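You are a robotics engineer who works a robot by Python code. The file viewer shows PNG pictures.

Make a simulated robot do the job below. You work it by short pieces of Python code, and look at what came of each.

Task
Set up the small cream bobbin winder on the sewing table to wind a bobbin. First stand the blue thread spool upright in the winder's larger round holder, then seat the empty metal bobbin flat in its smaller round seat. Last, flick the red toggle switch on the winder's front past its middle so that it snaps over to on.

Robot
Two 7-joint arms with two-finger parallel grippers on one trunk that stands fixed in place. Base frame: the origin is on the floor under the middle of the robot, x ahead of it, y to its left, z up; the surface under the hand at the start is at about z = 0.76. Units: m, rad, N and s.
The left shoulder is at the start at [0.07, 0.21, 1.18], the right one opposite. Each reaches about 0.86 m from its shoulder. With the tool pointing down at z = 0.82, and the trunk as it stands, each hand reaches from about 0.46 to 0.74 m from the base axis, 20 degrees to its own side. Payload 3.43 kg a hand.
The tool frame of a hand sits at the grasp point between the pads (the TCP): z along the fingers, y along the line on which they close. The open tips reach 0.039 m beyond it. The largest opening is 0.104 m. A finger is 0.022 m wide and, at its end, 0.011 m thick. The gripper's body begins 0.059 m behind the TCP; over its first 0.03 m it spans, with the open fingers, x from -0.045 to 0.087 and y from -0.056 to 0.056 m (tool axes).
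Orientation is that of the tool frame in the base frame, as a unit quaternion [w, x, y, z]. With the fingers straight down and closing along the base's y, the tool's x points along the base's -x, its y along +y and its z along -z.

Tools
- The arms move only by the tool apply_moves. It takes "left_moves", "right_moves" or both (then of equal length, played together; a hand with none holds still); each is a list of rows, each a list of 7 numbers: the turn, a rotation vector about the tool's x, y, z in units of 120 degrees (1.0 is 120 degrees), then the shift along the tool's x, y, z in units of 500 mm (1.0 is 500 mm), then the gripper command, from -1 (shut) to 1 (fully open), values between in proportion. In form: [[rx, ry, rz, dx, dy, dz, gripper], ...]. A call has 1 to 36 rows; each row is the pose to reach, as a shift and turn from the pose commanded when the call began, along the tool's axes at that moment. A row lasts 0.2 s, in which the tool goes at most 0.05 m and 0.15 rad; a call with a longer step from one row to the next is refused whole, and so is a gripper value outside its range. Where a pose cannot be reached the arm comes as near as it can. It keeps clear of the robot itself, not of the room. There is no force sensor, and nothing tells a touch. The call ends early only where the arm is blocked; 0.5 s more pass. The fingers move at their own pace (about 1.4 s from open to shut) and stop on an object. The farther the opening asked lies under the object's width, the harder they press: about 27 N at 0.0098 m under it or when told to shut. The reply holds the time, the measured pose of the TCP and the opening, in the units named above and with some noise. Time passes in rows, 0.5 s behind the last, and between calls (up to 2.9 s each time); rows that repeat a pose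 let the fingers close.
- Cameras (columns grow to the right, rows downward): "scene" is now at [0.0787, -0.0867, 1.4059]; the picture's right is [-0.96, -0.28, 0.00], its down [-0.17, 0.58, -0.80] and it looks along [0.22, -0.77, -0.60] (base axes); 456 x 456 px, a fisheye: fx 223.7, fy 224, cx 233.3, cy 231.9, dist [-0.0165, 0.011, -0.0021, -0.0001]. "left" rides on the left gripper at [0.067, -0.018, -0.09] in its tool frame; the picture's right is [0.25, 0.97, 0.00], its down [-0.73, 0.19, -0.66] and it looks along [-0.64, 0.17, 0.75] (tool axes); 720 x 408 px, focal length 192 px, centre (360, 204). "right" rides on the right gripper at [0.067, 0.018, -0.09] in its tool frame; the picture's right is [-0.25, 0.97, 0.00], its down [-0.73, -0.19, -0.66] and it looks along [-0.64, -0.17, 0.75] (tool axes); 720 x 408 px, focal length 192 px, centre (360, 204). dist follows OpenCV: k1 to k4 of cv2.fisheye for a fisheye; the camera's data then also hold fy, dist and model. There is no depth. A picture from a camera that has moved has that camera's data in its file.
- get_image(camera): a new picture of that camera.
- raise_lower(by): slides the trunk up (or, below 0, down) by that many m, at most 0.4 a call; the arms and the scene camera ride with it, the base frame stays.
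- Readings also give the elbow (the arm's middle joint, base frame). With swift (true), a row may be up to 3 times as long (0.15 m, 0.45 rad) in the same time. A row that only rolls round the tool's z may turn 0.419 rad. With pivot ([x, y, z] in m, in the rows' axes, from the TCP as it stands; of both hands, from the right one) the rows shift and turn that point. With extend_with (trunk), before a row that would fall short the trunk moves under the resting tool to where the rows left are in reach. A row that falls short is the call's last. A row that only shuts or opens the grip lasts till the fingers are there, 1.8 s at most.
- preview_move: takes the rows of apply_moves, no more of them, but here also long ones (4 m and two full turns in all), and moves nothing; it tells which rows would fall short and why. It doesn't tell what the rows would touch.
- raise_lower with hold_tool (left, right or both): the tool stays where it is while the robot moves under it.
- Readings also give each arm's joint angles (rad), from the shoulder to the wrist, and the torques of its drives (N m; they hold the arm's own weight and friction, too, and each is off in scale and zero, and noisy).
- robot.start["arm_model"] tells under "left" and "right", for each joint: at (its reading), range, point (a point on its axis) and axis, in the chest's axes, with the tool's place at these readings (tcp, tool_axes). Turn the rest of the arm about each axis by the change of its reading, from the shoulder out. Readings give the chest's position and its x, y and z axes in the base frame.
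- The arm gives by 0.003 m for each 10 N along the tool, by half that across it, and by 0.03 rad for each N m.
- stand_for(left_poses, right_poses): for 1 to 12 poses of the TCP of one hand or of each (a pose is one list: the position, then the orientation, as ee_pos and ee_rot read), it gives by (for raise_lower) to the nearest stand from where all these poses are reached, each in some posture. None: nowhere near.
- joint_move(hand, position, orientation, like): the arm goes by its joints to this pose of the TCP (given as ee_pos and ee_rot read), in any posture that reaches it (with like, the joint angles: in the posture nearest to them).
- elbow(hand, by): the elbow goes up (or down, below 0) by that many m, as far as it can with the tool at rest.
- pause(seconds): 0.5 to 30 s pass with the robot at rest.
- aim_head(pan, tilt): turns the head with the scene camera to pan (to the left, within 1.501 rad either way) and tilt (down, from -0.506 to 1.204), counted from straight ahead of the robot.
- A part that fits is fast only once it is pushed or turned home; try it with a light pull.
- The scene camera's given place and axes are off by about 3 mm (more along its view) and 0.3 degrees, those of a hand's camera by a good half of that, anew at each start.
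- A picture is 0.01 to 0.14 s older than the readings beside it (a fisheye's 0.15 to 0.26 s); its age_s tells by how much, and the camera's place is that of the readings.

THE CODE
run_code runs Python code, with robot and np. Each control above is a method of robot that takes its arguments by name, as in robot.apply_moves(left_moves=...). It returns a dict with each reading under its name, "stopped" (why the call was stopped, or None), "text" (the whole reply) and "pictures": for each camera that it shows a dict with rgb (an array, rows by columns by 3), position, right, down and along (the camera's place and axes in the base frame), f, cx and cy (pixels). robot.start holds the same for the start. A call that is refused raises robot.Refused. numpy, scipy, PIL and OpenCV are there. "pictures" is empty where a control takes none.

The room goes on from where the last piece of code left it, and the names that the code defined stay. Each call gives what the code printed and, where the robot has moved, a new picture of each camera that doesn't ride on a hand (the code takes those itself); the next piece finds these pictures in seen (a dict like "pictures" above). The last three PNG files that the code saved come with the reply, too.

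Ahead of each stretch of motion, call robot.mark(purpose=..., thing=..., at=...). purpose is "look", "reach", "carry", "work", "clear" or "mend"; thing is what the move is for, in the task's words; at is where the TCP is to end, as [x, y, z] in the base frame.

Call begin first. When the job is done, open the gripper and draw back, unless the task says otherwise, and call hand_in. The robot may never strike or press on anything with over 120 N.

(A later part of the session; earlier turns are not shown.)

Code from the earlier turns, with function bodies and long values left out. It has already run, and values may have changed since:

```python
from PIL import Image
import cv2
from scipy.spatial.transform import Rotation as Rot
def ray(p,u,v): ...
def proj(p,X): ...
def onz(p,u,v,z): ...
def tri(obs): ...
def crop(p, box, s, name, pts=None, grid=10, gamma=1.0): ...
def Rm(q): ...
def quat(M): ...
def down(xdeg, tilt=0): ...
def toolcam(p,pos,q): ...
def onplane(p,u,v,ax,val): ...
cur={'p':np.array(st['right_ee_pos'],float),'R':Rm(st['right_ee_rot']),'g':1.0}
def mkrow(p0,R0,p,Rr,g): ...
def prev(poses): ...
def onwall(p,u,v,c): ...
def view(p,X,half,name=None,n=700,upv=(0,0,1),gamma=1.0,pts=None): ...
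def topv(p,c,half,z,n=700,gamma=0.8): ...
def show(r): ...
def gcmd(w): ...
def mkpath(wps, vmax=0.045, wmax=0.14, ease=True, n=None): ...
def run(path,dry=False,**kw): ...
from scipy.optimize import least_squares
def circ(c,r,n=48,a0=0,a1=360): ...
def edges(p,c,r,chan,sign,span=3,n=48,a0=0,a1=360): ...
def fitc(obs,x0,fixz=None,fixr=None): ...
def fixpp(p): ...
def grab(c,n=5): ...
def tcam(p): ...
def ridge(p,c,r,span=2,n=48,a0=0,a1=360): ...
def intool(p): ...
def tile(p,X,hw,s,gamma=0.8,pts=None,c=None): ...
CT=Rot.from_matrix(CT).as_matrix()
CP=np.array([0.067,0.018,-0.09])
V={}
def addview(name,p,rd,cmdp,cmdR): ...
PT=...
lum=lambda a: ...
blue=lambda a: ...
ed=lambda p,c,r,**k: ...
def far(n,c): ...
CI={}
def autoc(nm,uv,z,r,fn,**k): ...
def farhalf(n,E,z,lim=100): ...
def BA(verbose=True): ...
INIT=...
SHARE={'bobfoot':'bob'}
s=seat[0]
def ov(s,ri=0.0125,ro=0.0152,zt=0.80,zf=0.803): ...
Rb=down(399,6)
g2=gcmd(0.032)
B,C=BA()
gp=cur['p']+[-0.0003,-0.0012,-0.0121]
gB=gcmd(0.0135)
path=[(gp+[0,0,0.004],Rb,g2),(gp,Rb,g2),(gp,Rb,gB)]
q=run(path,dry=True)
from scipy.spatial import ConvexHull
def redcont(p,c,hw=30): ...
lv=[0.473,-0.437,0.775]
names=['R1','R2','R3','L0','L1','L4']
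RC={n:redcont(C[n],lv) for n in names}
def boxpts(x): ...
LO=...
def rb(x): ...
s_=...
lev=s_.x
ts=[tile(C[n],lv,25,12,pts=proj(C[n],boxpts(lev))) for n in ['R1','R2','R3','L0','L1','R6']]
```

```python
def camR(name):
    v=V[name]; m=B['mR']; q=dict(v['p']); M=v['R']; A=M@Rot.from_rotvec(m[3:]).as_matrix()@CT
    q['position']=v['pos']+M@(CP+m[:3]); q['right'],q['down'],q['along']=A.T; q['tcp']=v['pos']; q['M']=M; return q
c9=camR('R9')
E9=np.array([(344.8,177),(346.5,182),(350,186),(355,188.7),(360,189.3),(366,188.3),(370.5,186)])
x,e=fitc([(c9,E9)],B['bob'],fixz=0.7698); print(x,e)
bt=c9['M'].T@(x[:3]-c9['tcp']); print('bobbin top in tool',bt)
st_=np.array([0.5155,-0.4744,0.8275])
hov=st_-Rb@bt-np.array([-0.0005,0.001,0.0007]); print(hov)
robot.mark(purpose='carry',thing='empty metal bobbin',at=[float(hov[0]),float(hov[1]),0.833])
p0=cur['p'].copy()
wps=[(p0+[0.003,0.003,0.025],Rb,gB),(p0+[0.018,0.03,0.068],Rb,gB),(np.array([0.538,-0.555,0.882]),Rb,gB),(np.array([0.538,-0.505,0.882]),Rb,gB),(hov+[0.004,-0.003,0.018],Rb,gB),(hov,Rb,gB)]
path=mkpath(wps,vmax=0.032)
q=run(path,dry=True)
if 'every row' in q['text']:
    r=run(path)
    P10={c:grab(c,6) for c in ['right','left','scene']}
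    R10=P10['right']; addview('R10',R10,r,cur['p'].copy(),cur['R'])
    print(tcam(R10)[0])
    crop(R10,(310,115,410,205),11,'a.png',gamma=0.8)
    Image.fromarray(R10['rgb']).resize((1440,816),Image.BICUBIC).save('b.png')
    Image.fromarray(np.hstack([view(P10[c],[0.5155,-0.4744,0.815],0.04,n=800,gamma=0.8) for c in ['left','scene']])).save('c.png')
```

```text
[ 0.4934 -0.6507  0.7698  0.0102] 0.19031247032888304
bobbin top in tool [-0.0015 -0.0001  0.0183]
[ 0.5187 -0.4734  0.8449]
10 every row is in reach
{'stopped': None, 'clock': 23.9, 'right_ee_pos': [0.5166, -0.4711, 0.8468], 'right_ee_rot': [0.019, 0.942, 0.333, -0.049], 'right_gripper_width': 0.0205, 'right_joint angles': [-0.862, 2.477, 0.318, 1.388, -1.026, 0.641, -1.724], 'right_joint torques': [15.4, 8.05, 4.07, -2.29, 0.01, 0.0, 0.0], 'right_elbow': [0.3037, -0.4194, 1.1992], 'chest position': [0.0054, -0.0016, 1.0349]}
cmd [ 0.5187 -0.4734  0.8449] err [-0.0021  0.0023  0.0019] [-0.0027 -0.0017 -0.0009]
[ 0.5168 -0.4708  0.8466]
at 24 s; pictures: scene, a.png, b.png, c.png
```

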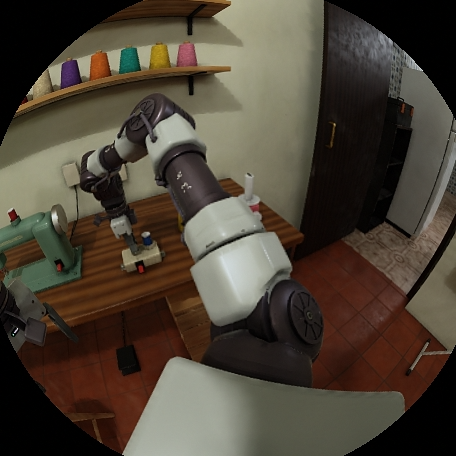

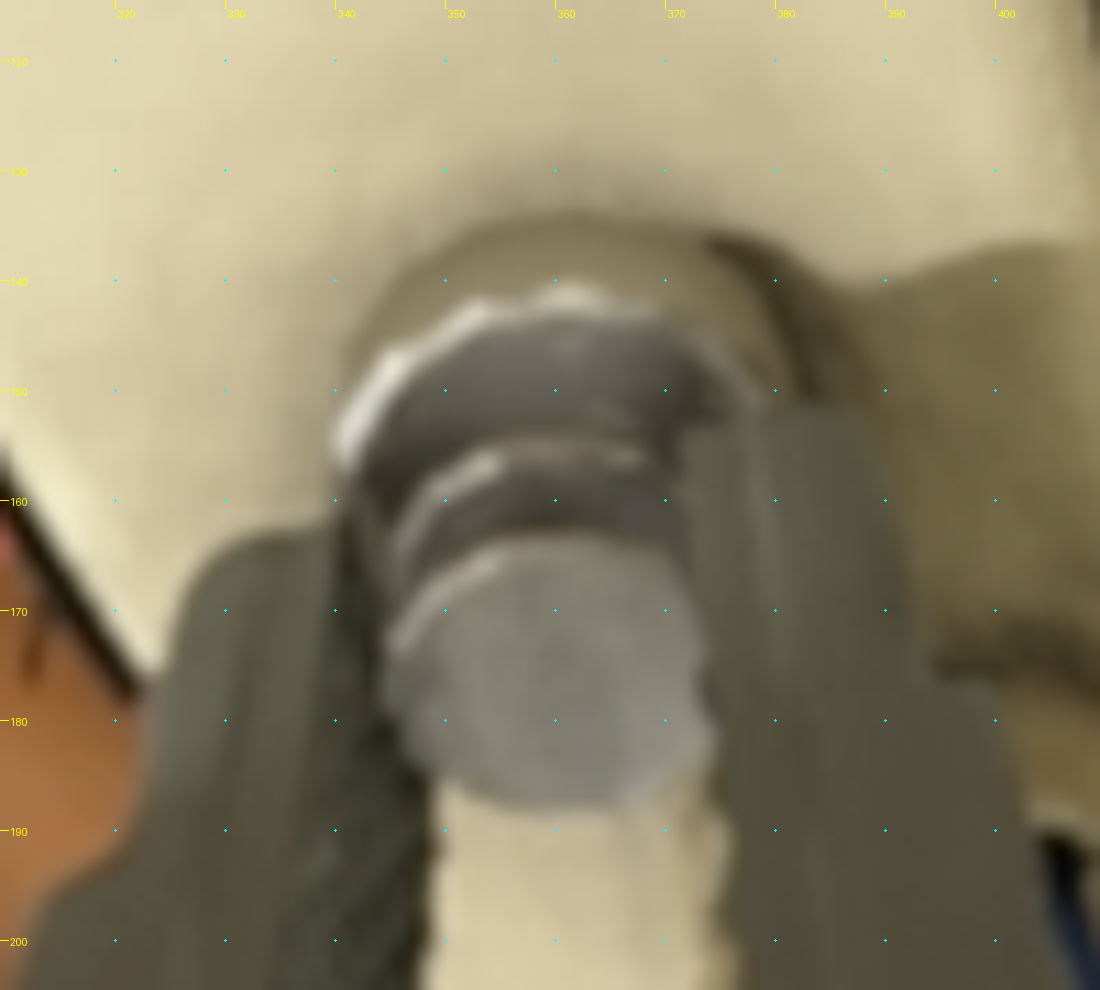

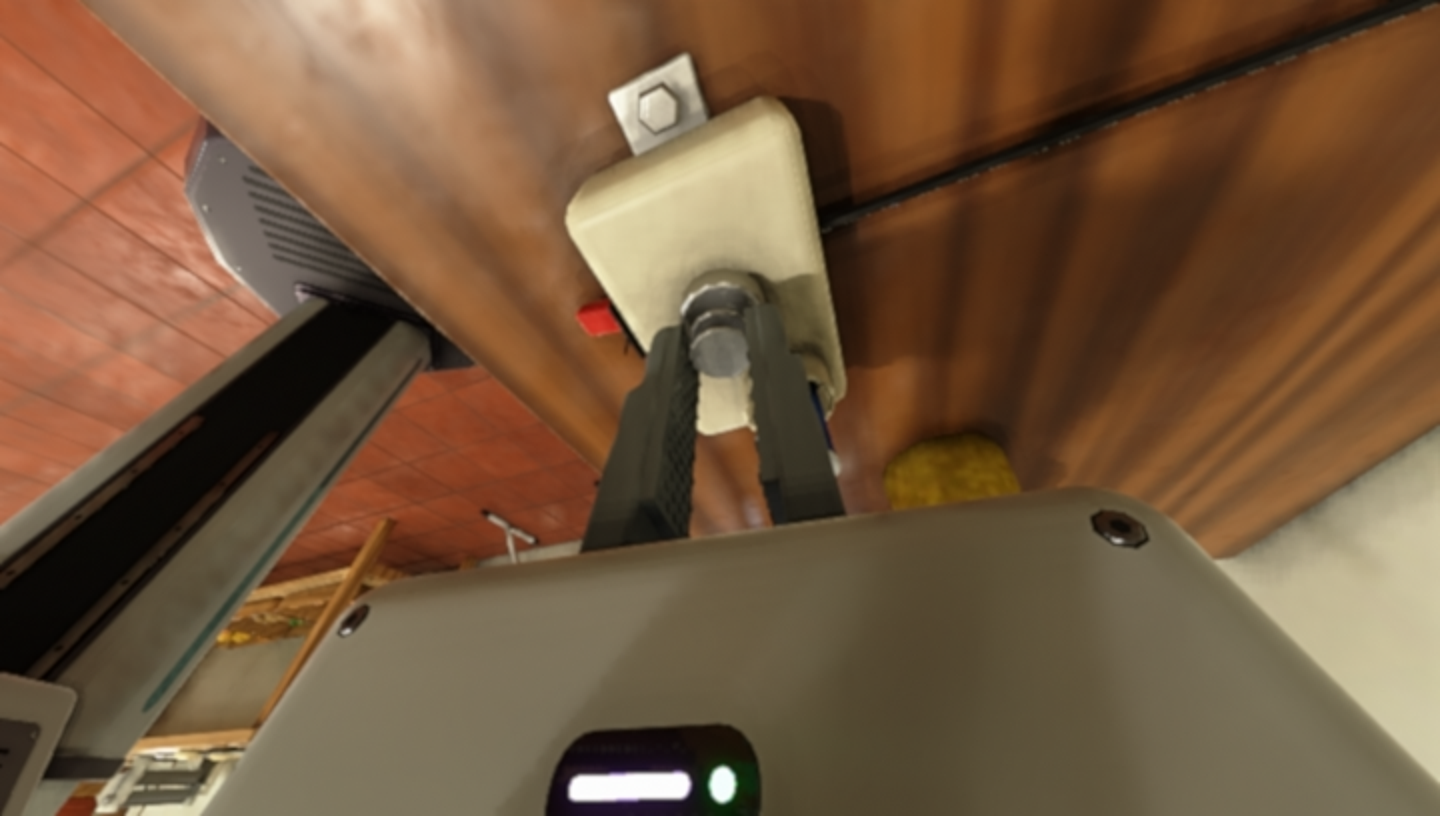

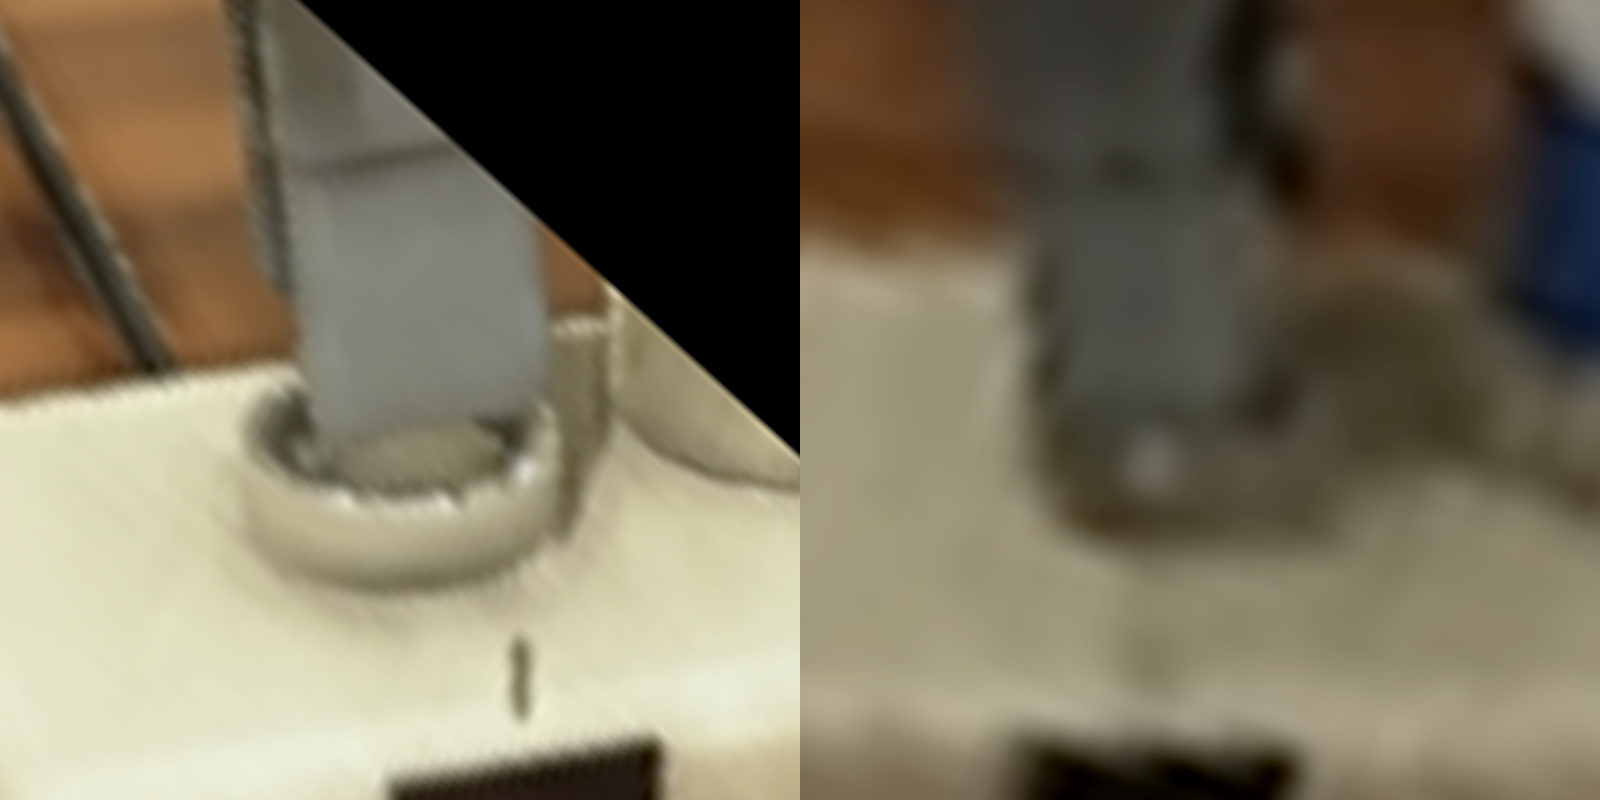

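```python
V['L10']=dict(p=P10['left'],kind='L')
CI['seat']={'R10':np.array([(340.7,155),(345.5,148),(353,143),(361,141.3),(368,142.7),(374,146.3),(378.5,151)])}
CI['seatbase']={'R10':np.array([(341.3,148),(346,139.5),(353,135),(362,133.8),(370,134.8),(377,139),(381.5,147)])}
for n in ['L0','L1','L4','L10','R2']:
    p=C[n] if n in C else V[n]['p']; a=far(n,s)+180
    CI['seatbase'][n]=edges(p,[s[0],s[1],0.80],0.0155,lum,1,span=2.5,n=12,a0=a-(55 if n!='R2' else 70),a1=a+(55 if n!='R2' else 10))
    CI['seat'][n]=ridge(p,s,0.0146,span=2,n=12,a0=a-40,a1=a+40) if n!='R2' else np.array([(513,220),(518,220),(503,234.8),(508,234.6)])
INIT['seat']=[0.5155,-0.4744,0.8085,0.0146]; INIT['seatbase']=[0.80,0.0155]; SHARE['seatbase']='seat'
PT['ltabF']={'L0':(191,125),'L1':(156.5,143.5),'R10':(304,47.5)}
PT['ltabB']={'L0':(183.3,131.8),'L1':(148.5,151),'R10':(343.5,26)}
PT['plateR']={'L1':(108.3,116.2),'L0':(158.7,99.2),'R1':(412,169.3),'R2':(540,205),'R6':(357.5,190.5)}
B,C=BA()
c=C['R10']; print('tcp',c['tcp'],'cmd',cur['p'])
E10=np.array([(344.5,177),(346.5,182),(350,185.5),(355,188),(360,188.5),(366,187.7),(370.5,185)])
zt=(c['tcp']+c['M']@bt)[2]
x,e=fitc([(c,E10)],np.r_[s[:2],zt,0.0103],fixz=zt); print('bobbin top',x,e)
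Ef=np.array([(345,164),(349,157.7),(354,154.8),(360,154),(367,155)])
xf,e=fitc([(c,Ef)],np.r_[s[:2],zt,0.0103],fixz=zt-0.0103,fixr=0.0105); print('bobbin foot',xf,e)
print('offset',B['seat'][:2]-xf[:2])
ts=[tile(C[n],s,25,12,pts=np.vstack([CI['seat'][n],CI['seatbase'][n]])) for n in ['L0','L1','L4','L10','R2']]+[tile(R10,None,30,10,c=(325,48),pts=[PT['ltabF']['R10'],PT['ltabB']['R10']])]
Image.fromarray(np.vstack([np.hstack(ts[:3]),np.hstack(ts[3:])])).save('a.png')
```

```text
mR [-0.0004 -0.0007  0.0011  0.0014  0.0033 -0.0002] +- [0.0004 0.0003 0.0008 0.0015]
mL [ 0.0008 -0.     -0.0015  0.0006  0.0005  0.0004] +- [0.0013 0.0013 0.0014 0.002 ]
mS [-0.0007  0.0004 -0.001   0.0043  0.0017 -0.0032] +- [0.0026 0.0027 0.0028 0.0037]
eR0 [ 0.      0.     -0.0004  0.0006  0.0002 -0.0002] +- [0.0005 0.0005 0.0006 0.0015]
eR1 [-0.0004 -0.0004  0.     -0.0009  0.0008 -0.    ] +- [0.0005 0.0005 0.0005 0.0015]
eR2 [ 0.     -0.0002 -0.0001 -0.0004  0.0006  0.0004] +- [0.0004 0.0004 0.0004 0.0016]
eR3 [-0.      0.0004  0.0002  0.0002 -0.0007  0.0004] +- [0.0004 0.0004 0.0004 0.0018]
eR4 [-0.0002 -0.0005 -0.     -0.0006  0.0003  0.0002] +- [0.0004 0.0004 0.0006 0.002 ]
eR5 [-0.0001  0.      0.0001  0.      0.0002  0.0001] +- [0.0004 0.0004 0.0006 0.002 ]
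eR6 [-0.0005 -0.0002  0.0001 -0.      0.      0.0004] +- [0.0004 0.0004 0.0005 0.0019]
eR7 [ 0.0003  0.      0.0001 -0.0005  0.0002 -0.0009] +- [0.0004 0.0004 0.0004 0.0019]
eR8 [ 0.0002  0.0004  0.0002  0.0004  0.     -0.0005] +- [0.0004 0.0004 0.0004 0.0019]
eR9 [-0. -0.  0. -0.  0. -0.] +- [0.0006 0.0006 0.0006 0.002 ]
eR10 [ 0.0007  0.0004  0.      0.0008 -0.0003 -0.0001] +- [0.0005 0.0004 0.0005 0.002 ]
tabF [ 0.4396 -0.5287  0.7612] +- [0.0003 0.0003 0.0009]
tabB [ 0.4611 -0.5502  0.7619] +- [0.0003 0.0003 0.0009]
bolt [ 0.4577 -0.5328  0.7663] +- [0.0004 0.0004 0.001 ]
pb1 [ 0.3586 -0.813   0.7852] +- [0.0009 0.0019 0.0018]
pb2 [ 0.3056 -0.8677  0.784 ] +- [0.0007 0.0023 0.0018]
conetop [ 0.4305 -0.7006  0.8816] +- [0.0014 0.001  0.0014]
ltabF [ 0.5538 -0.4157  0.7594] +- [0.0006 0.0006 0.0013]
ltabB [ 0.575  -0.4364  0.7606] +- [0.0006 0.0006 0.0014]
plateR [ 0.4965 -0.4352  0.7956] +- [0.0005 0.0005 0.001 ]
holder [ 0.4904 -0.5159  0.815   0.0189] +- [0.0004 0.0003 0.0009 0.0001]
spool0 [ 0.347  -0.6457  0.8095  0.0137] +- [0.0005 0.0005 0.0013 0.0002]
spool1 [ 0.4918 -0.5164  0.8485  0.0136] +- [0.0004 0.0005 0.001  0.0002]
bob [ 0.4932 -0.6505  0.7699  0.0104] +- [0.0003 0.0003 0.0009 0.0001]
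bobfoot [0.7596] +- [0.0009]
seat [ 0.5163 -0.4742  0.809   0.015 ] +- [0.0004 0.0004 0.0009 0.0002]
seatbase [0.8    0.0162] +- [0.0009 0.0003]
padw [0.0106] +- [0.0002]
bias [0.2761] +- [0.1152]
z26 [0.0247] +- [0.0011]
zopen [0.0385] +- [0.0006]
z60 [0.0308] +- [0.001]
z41 [0.0272] +- [0.001]
cost 192.30524956098196 723
{'holderL4': 4.2, 'spool1R6': 3.2, 'bobfootR3': 3.0, 'seatR10': 3.5, 'seatL10': 3.1, 'seatbaseR10': 3.7}
tcp [ 0.5181 -0.4714  0.8461] cmd [ 0.5187 -0.4734  0.8449]
bobbin top [ 0.5159 -0.473   0.828   0.0102] 0.18114941861999082
bobbin foot [ 0.5164 -0.4728  0.8177  0.0105] 0.12789749099374173
offset [-0.0001 -0.0014]
at 24 s; pictures: t.png, a.png
```

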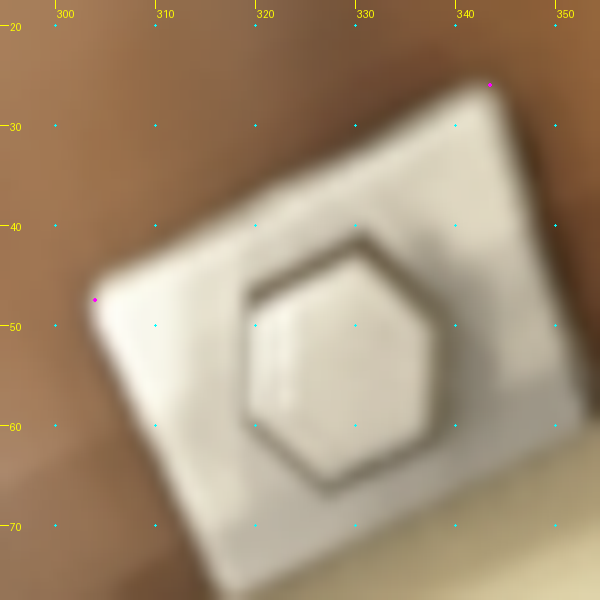

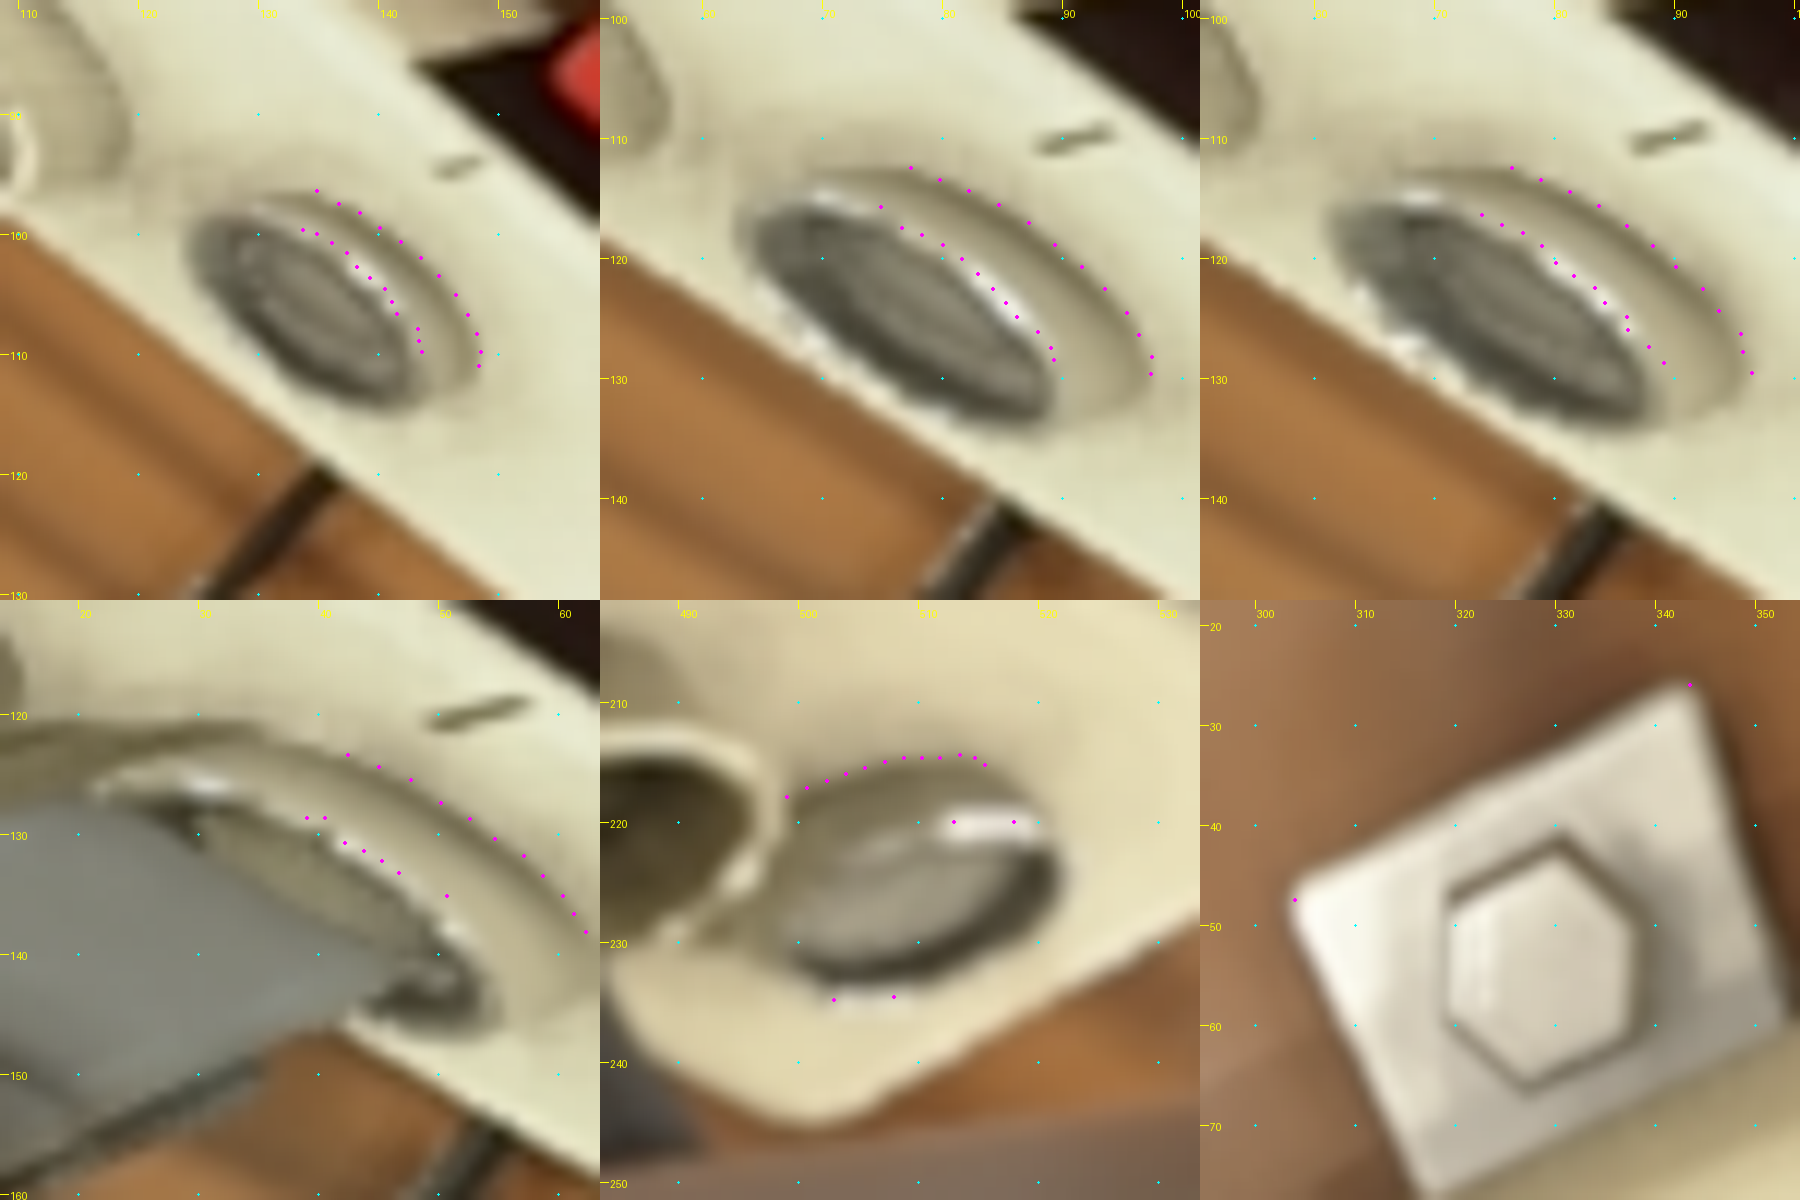

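```python
t=cur['p']+[0.0,-0.0013,-0.0127]
robot.mark(purpose='carry',thing='empty metal bobbin',at=[float(v) for v in t])
path=[(t+[0,0,dz_],Rb,gB) for dz_ in (0.007,0.0025,0)]
r=run(path)
P11={c:grab(c,6) for c in ['right','left','scene']}
R11=P11['right']; addview('R11',R11,r,cur['p'].copy(),cur['R'])
print(tcam(R11)[0])
crop(R11,(310,115,410,205),11,'a.png',gamma=0.8)
Image.fromarray(np.hstack([view(P11[c],[0.5155,-0.4744,0.815],0.04,n=800,gamma=0.8) for c in ['left','scene']])).save('c.png')
```

```text
{'stopped': None, 'clock': 24.7, 'right_ee_pos': [0.5178, -0.474, 0.8357], 'right_ee_rot': [0.019, 0.942, 0.333, -0.048], 'right_gripper_width': 0.0205, 'right_joint angles': [-0.885, 2.468, 0.319, 1.382, -1.007, 0.627, -1.719], 'right_joint torques': [12.46, 6.35, 3.38, -1.44, 0.37, 0.05, 0.0], 'right_elbow': [0.308, -0.4218, 1.1921], 'chest position': [0.0025, -0.0014, 1.0351]}
cmd [ 0.5187 -0.4747  0.8322] err [-0.0009  0.0007  0.0035] [-0.002  -0.0036 -0.0009]
[ 0.5173 -0.4723  0.8354]
at 25 s; pictures: scene, a.png, c.png
```

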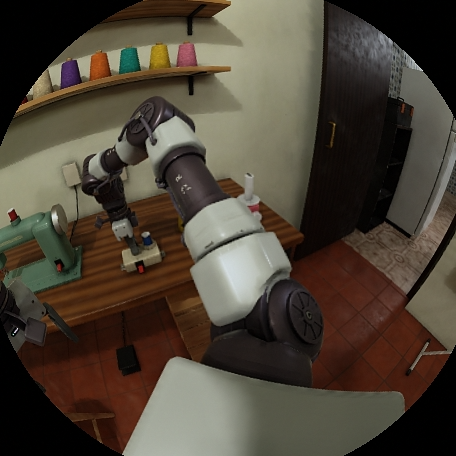

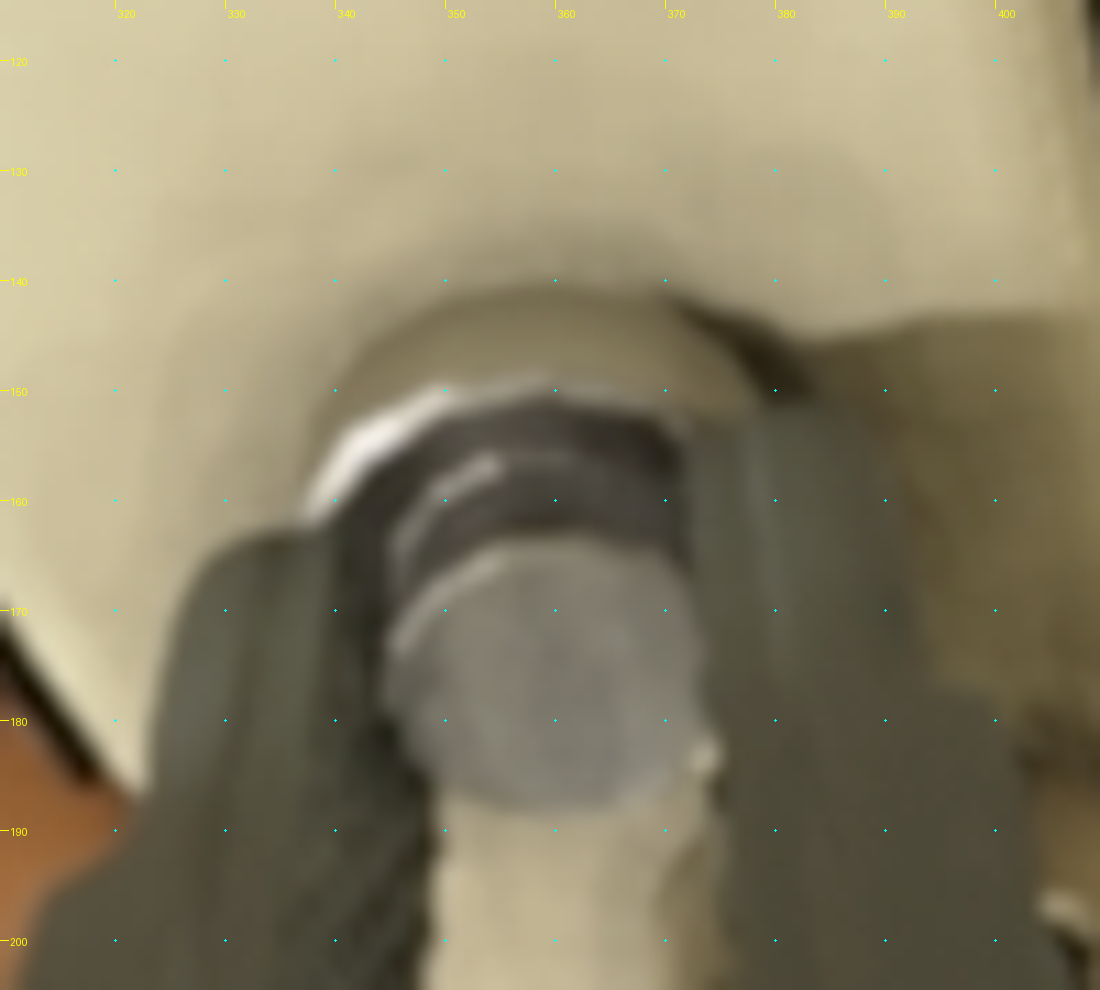

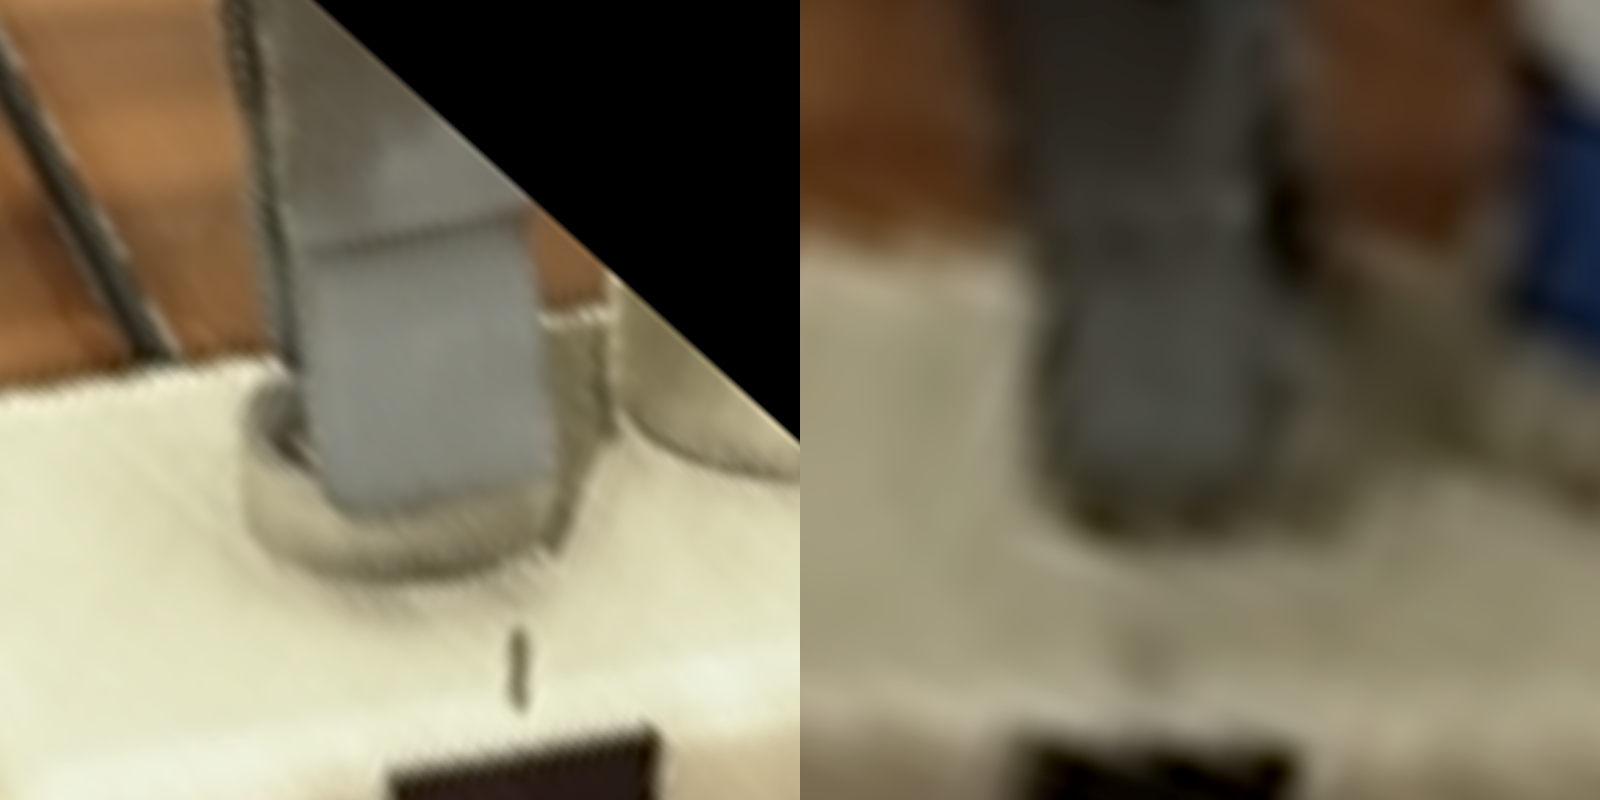

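```python
p0=cur['p'].copy(); g3=gcmd(0.029)
robot.mark(purpose='clear',thing='empty metal bobbin',at=[float(p0[0]),float(p0[1]),0.875])
path=[(p0+[0,0,0.002],Rb,g3),(p0+[0,0,0.0037],Rb,g3),(p0+[0,0,0.009],Rb,g3),(p0+[0,0,0.024],Rb,g3),(p0+[-0.002,0.003,0.042],Rb,g3)]
r=run(path)
P12={c:grab(c,6) for c in ['right','left','scene']}
R12=P12['right']; addview('R12',R12,r,cur['p'].copy(),cur['R'])
crop(R12,(290,90,420,205),9,'a.png',gamma=0.8)
Image.fromarray(np.hstack([view(P12[c],[0.5155,-0.4744,0.815],0.04,n=800,gamma=0.8) for c in ['left','scene']])).save('c.png')
```

```text
{'stopped': None, 'clock': 26.2, 'right_ee_pos': [0.5164, -0.4689, 0.8763], 'right_ee_rot': [0.017, 0.942, 0.332, -0.048], 'right_gripper_width': 0.0292, 'right_joint angles': [-0.806, 2.491, 0.319, 1.379, -1.084, 0.682, -1.759], 'right_joint torques': [14.88, 9.08, 3.96, -2.33, 0.0, 0.05, -0.03], 'right_elbow': [0.2989, -0.4173, 1.2151], 'chest position': [0.0036, -0.0016, 1.0344]}
cmd [ 0.5167 -0.4717  0.8742] err [-0.0003  0.0028  0.0021] [ 0.0017 -0.0023 -0.003 ]
at 26 s; pictures: scene, a.png, c.png
```

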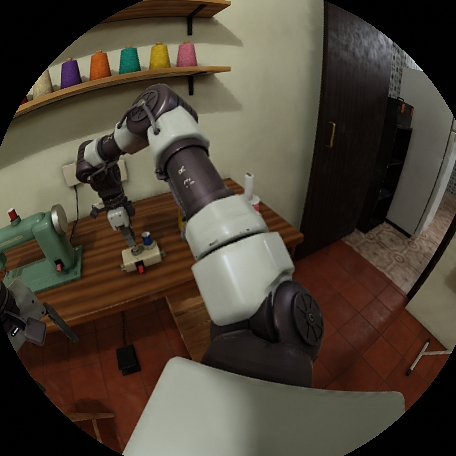

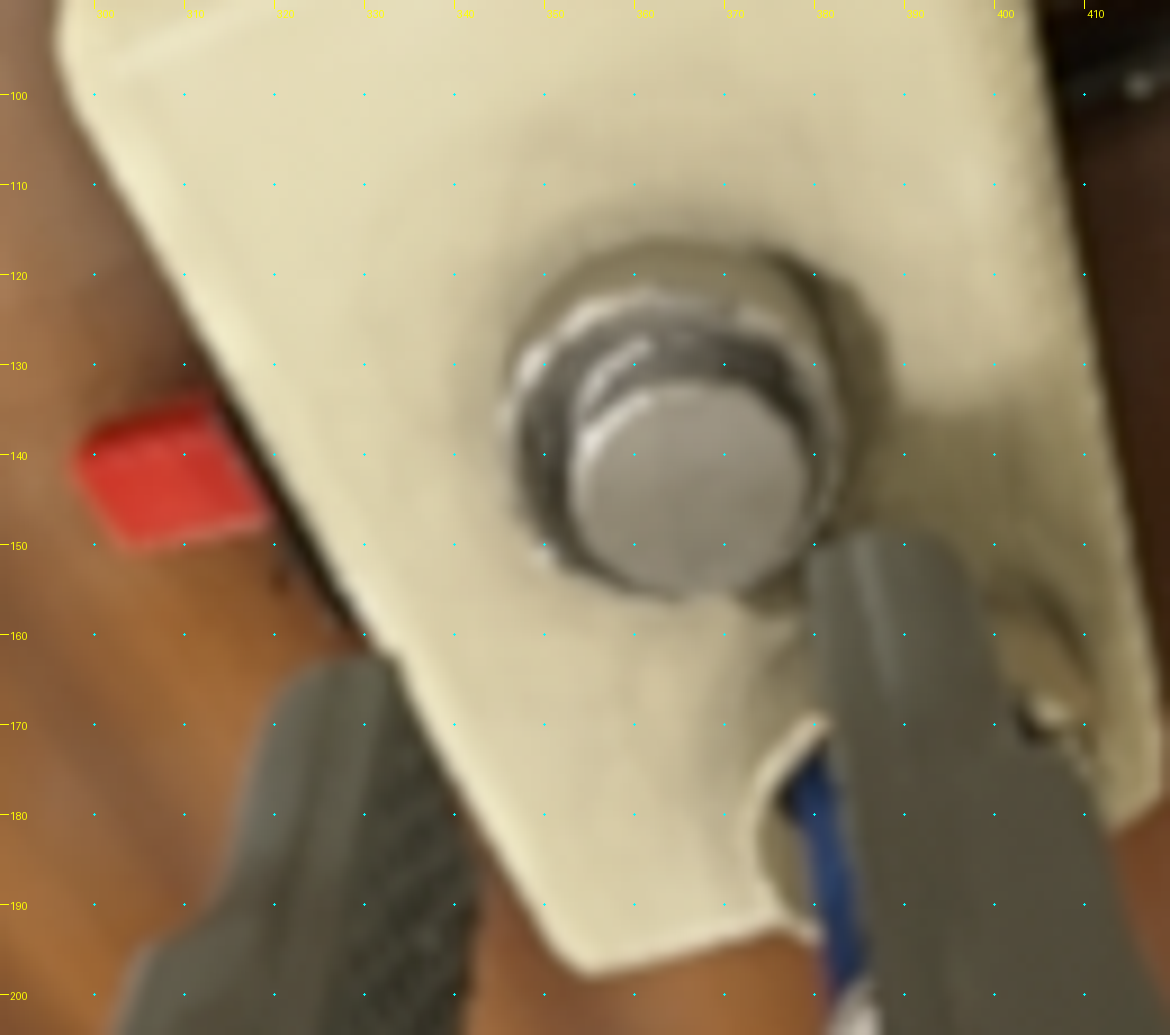

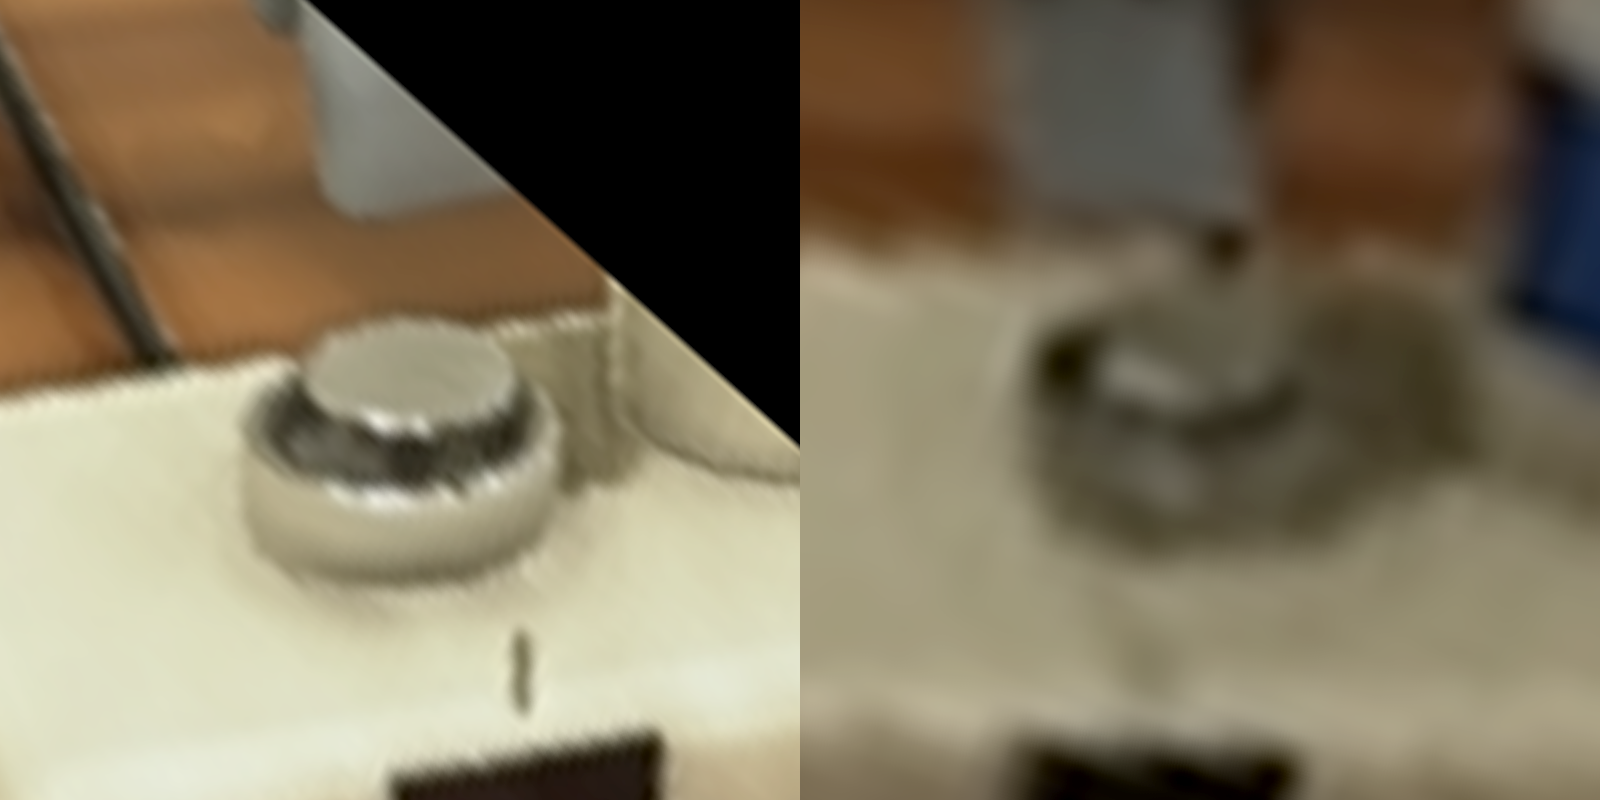

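```python
C['R12']=camR('R12')
LO['R12']={7:(297,141),5:(303.3,151.3)}
s_=least_squares(rb,lev,x_scale=[1e-3]*3+[.05,.05]+[1e-3]*3,loss='soft_l1',f_scale=0.7); lev=s_.x; print(lev,np.degrees(lev[3:5]),np.sqrt(np.mean(s_.fun**2)))
nn=np.array([-1,1,0])/2**.5; uu=np.array([1,1,0])/2**.5; zz=np.array([0,0,1.])
Bc=lev[:3].copy(); el=lev[4]
d=np.cos(el)*nn+np.sin(el)*zz; tn=-np.sin(el)*nn+np.cos(el)*zz
Rs_=down(315,-20)
Q=Bc+0.018*d-0.003*tn
off=np.array([-0.0006,0.002,0.0012])
sw=Q-Rs_@np.array([0,0,0.0235])-off; print(Q,sw)
hov=sw-Rs_[:,2]*0.022
robot.mark(purpose='reach',thing='red toggle switch',at=[float(v) for v in sw])
g4=gcmd(0.03)
wps=[(np.array([0.495,-0.452,0.875]),down(372,-2),g3),(np.array([0.462,-0.421,0.858]),down(338,-14),g3),(hov,Rs_,g3)]
path=mkpath(wps,wmax=0.143)
q=run(path+[(sw,Rs_,g3)],dry=True)
if 'every row' in q['text']:
    r=run(path)
    P13={c:grab(c,6) for c in ['right','left','scene']}
    R13=P13['right']; addview('R13',R13,r,cur['p']+off,cur['R'])
    crop(R13,(300,110,420,215),10,'a.png',gamma=0.8)
    Image.fromarray(R13['rgb']).resize((1440,816),Image.BICUBIC).save('b.png')
    Image.fromarray(np.hstack([view(P13[c],[0.475,-0.435,0.79],0.05,n=800,gamma=0.8) for c in ['left','scene']])).save('c.png')
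```

```text
[ 0.4849 -0.442   0.7783  2.3687 -0.2989  0.0245  0.0137  0.0077] [135.7159 -17.126 ] 0.601813427017135
[ 0.4733 -0.4304  0.7701] [ 0.4682 -0.4268  0.791 ]
13 every row is in reach
{'stopped': None, 'clock': 29.1, 'right_ee_pos': [0.4629, -0.4203, 0.8121], 'right_ee_rot': [0.066, 0.909, -0.379, 0.159], 'right_gripper_width': 0.0292, 'right_joint angles': [-0.78, 2.203, 0.538, 2.077, -1.121, -0.129, 0.176], 'right_joint torques': [11.73, 8.61, 5.86, -0.05, 0.18, -0.31, -0.04], 'right_elbow': [0.2458, -0.4873, 1.1763], 'chest position': [0.0043, -0.0018, 1.0358]}
cmd [ 0.4629 -0.4214  0.8117] err [-0.      0.0011  0.0004] [ 0.0025  0.0017 -0.0046]
at 29 s; pictures: scene, a.png, b.png, c.png
```

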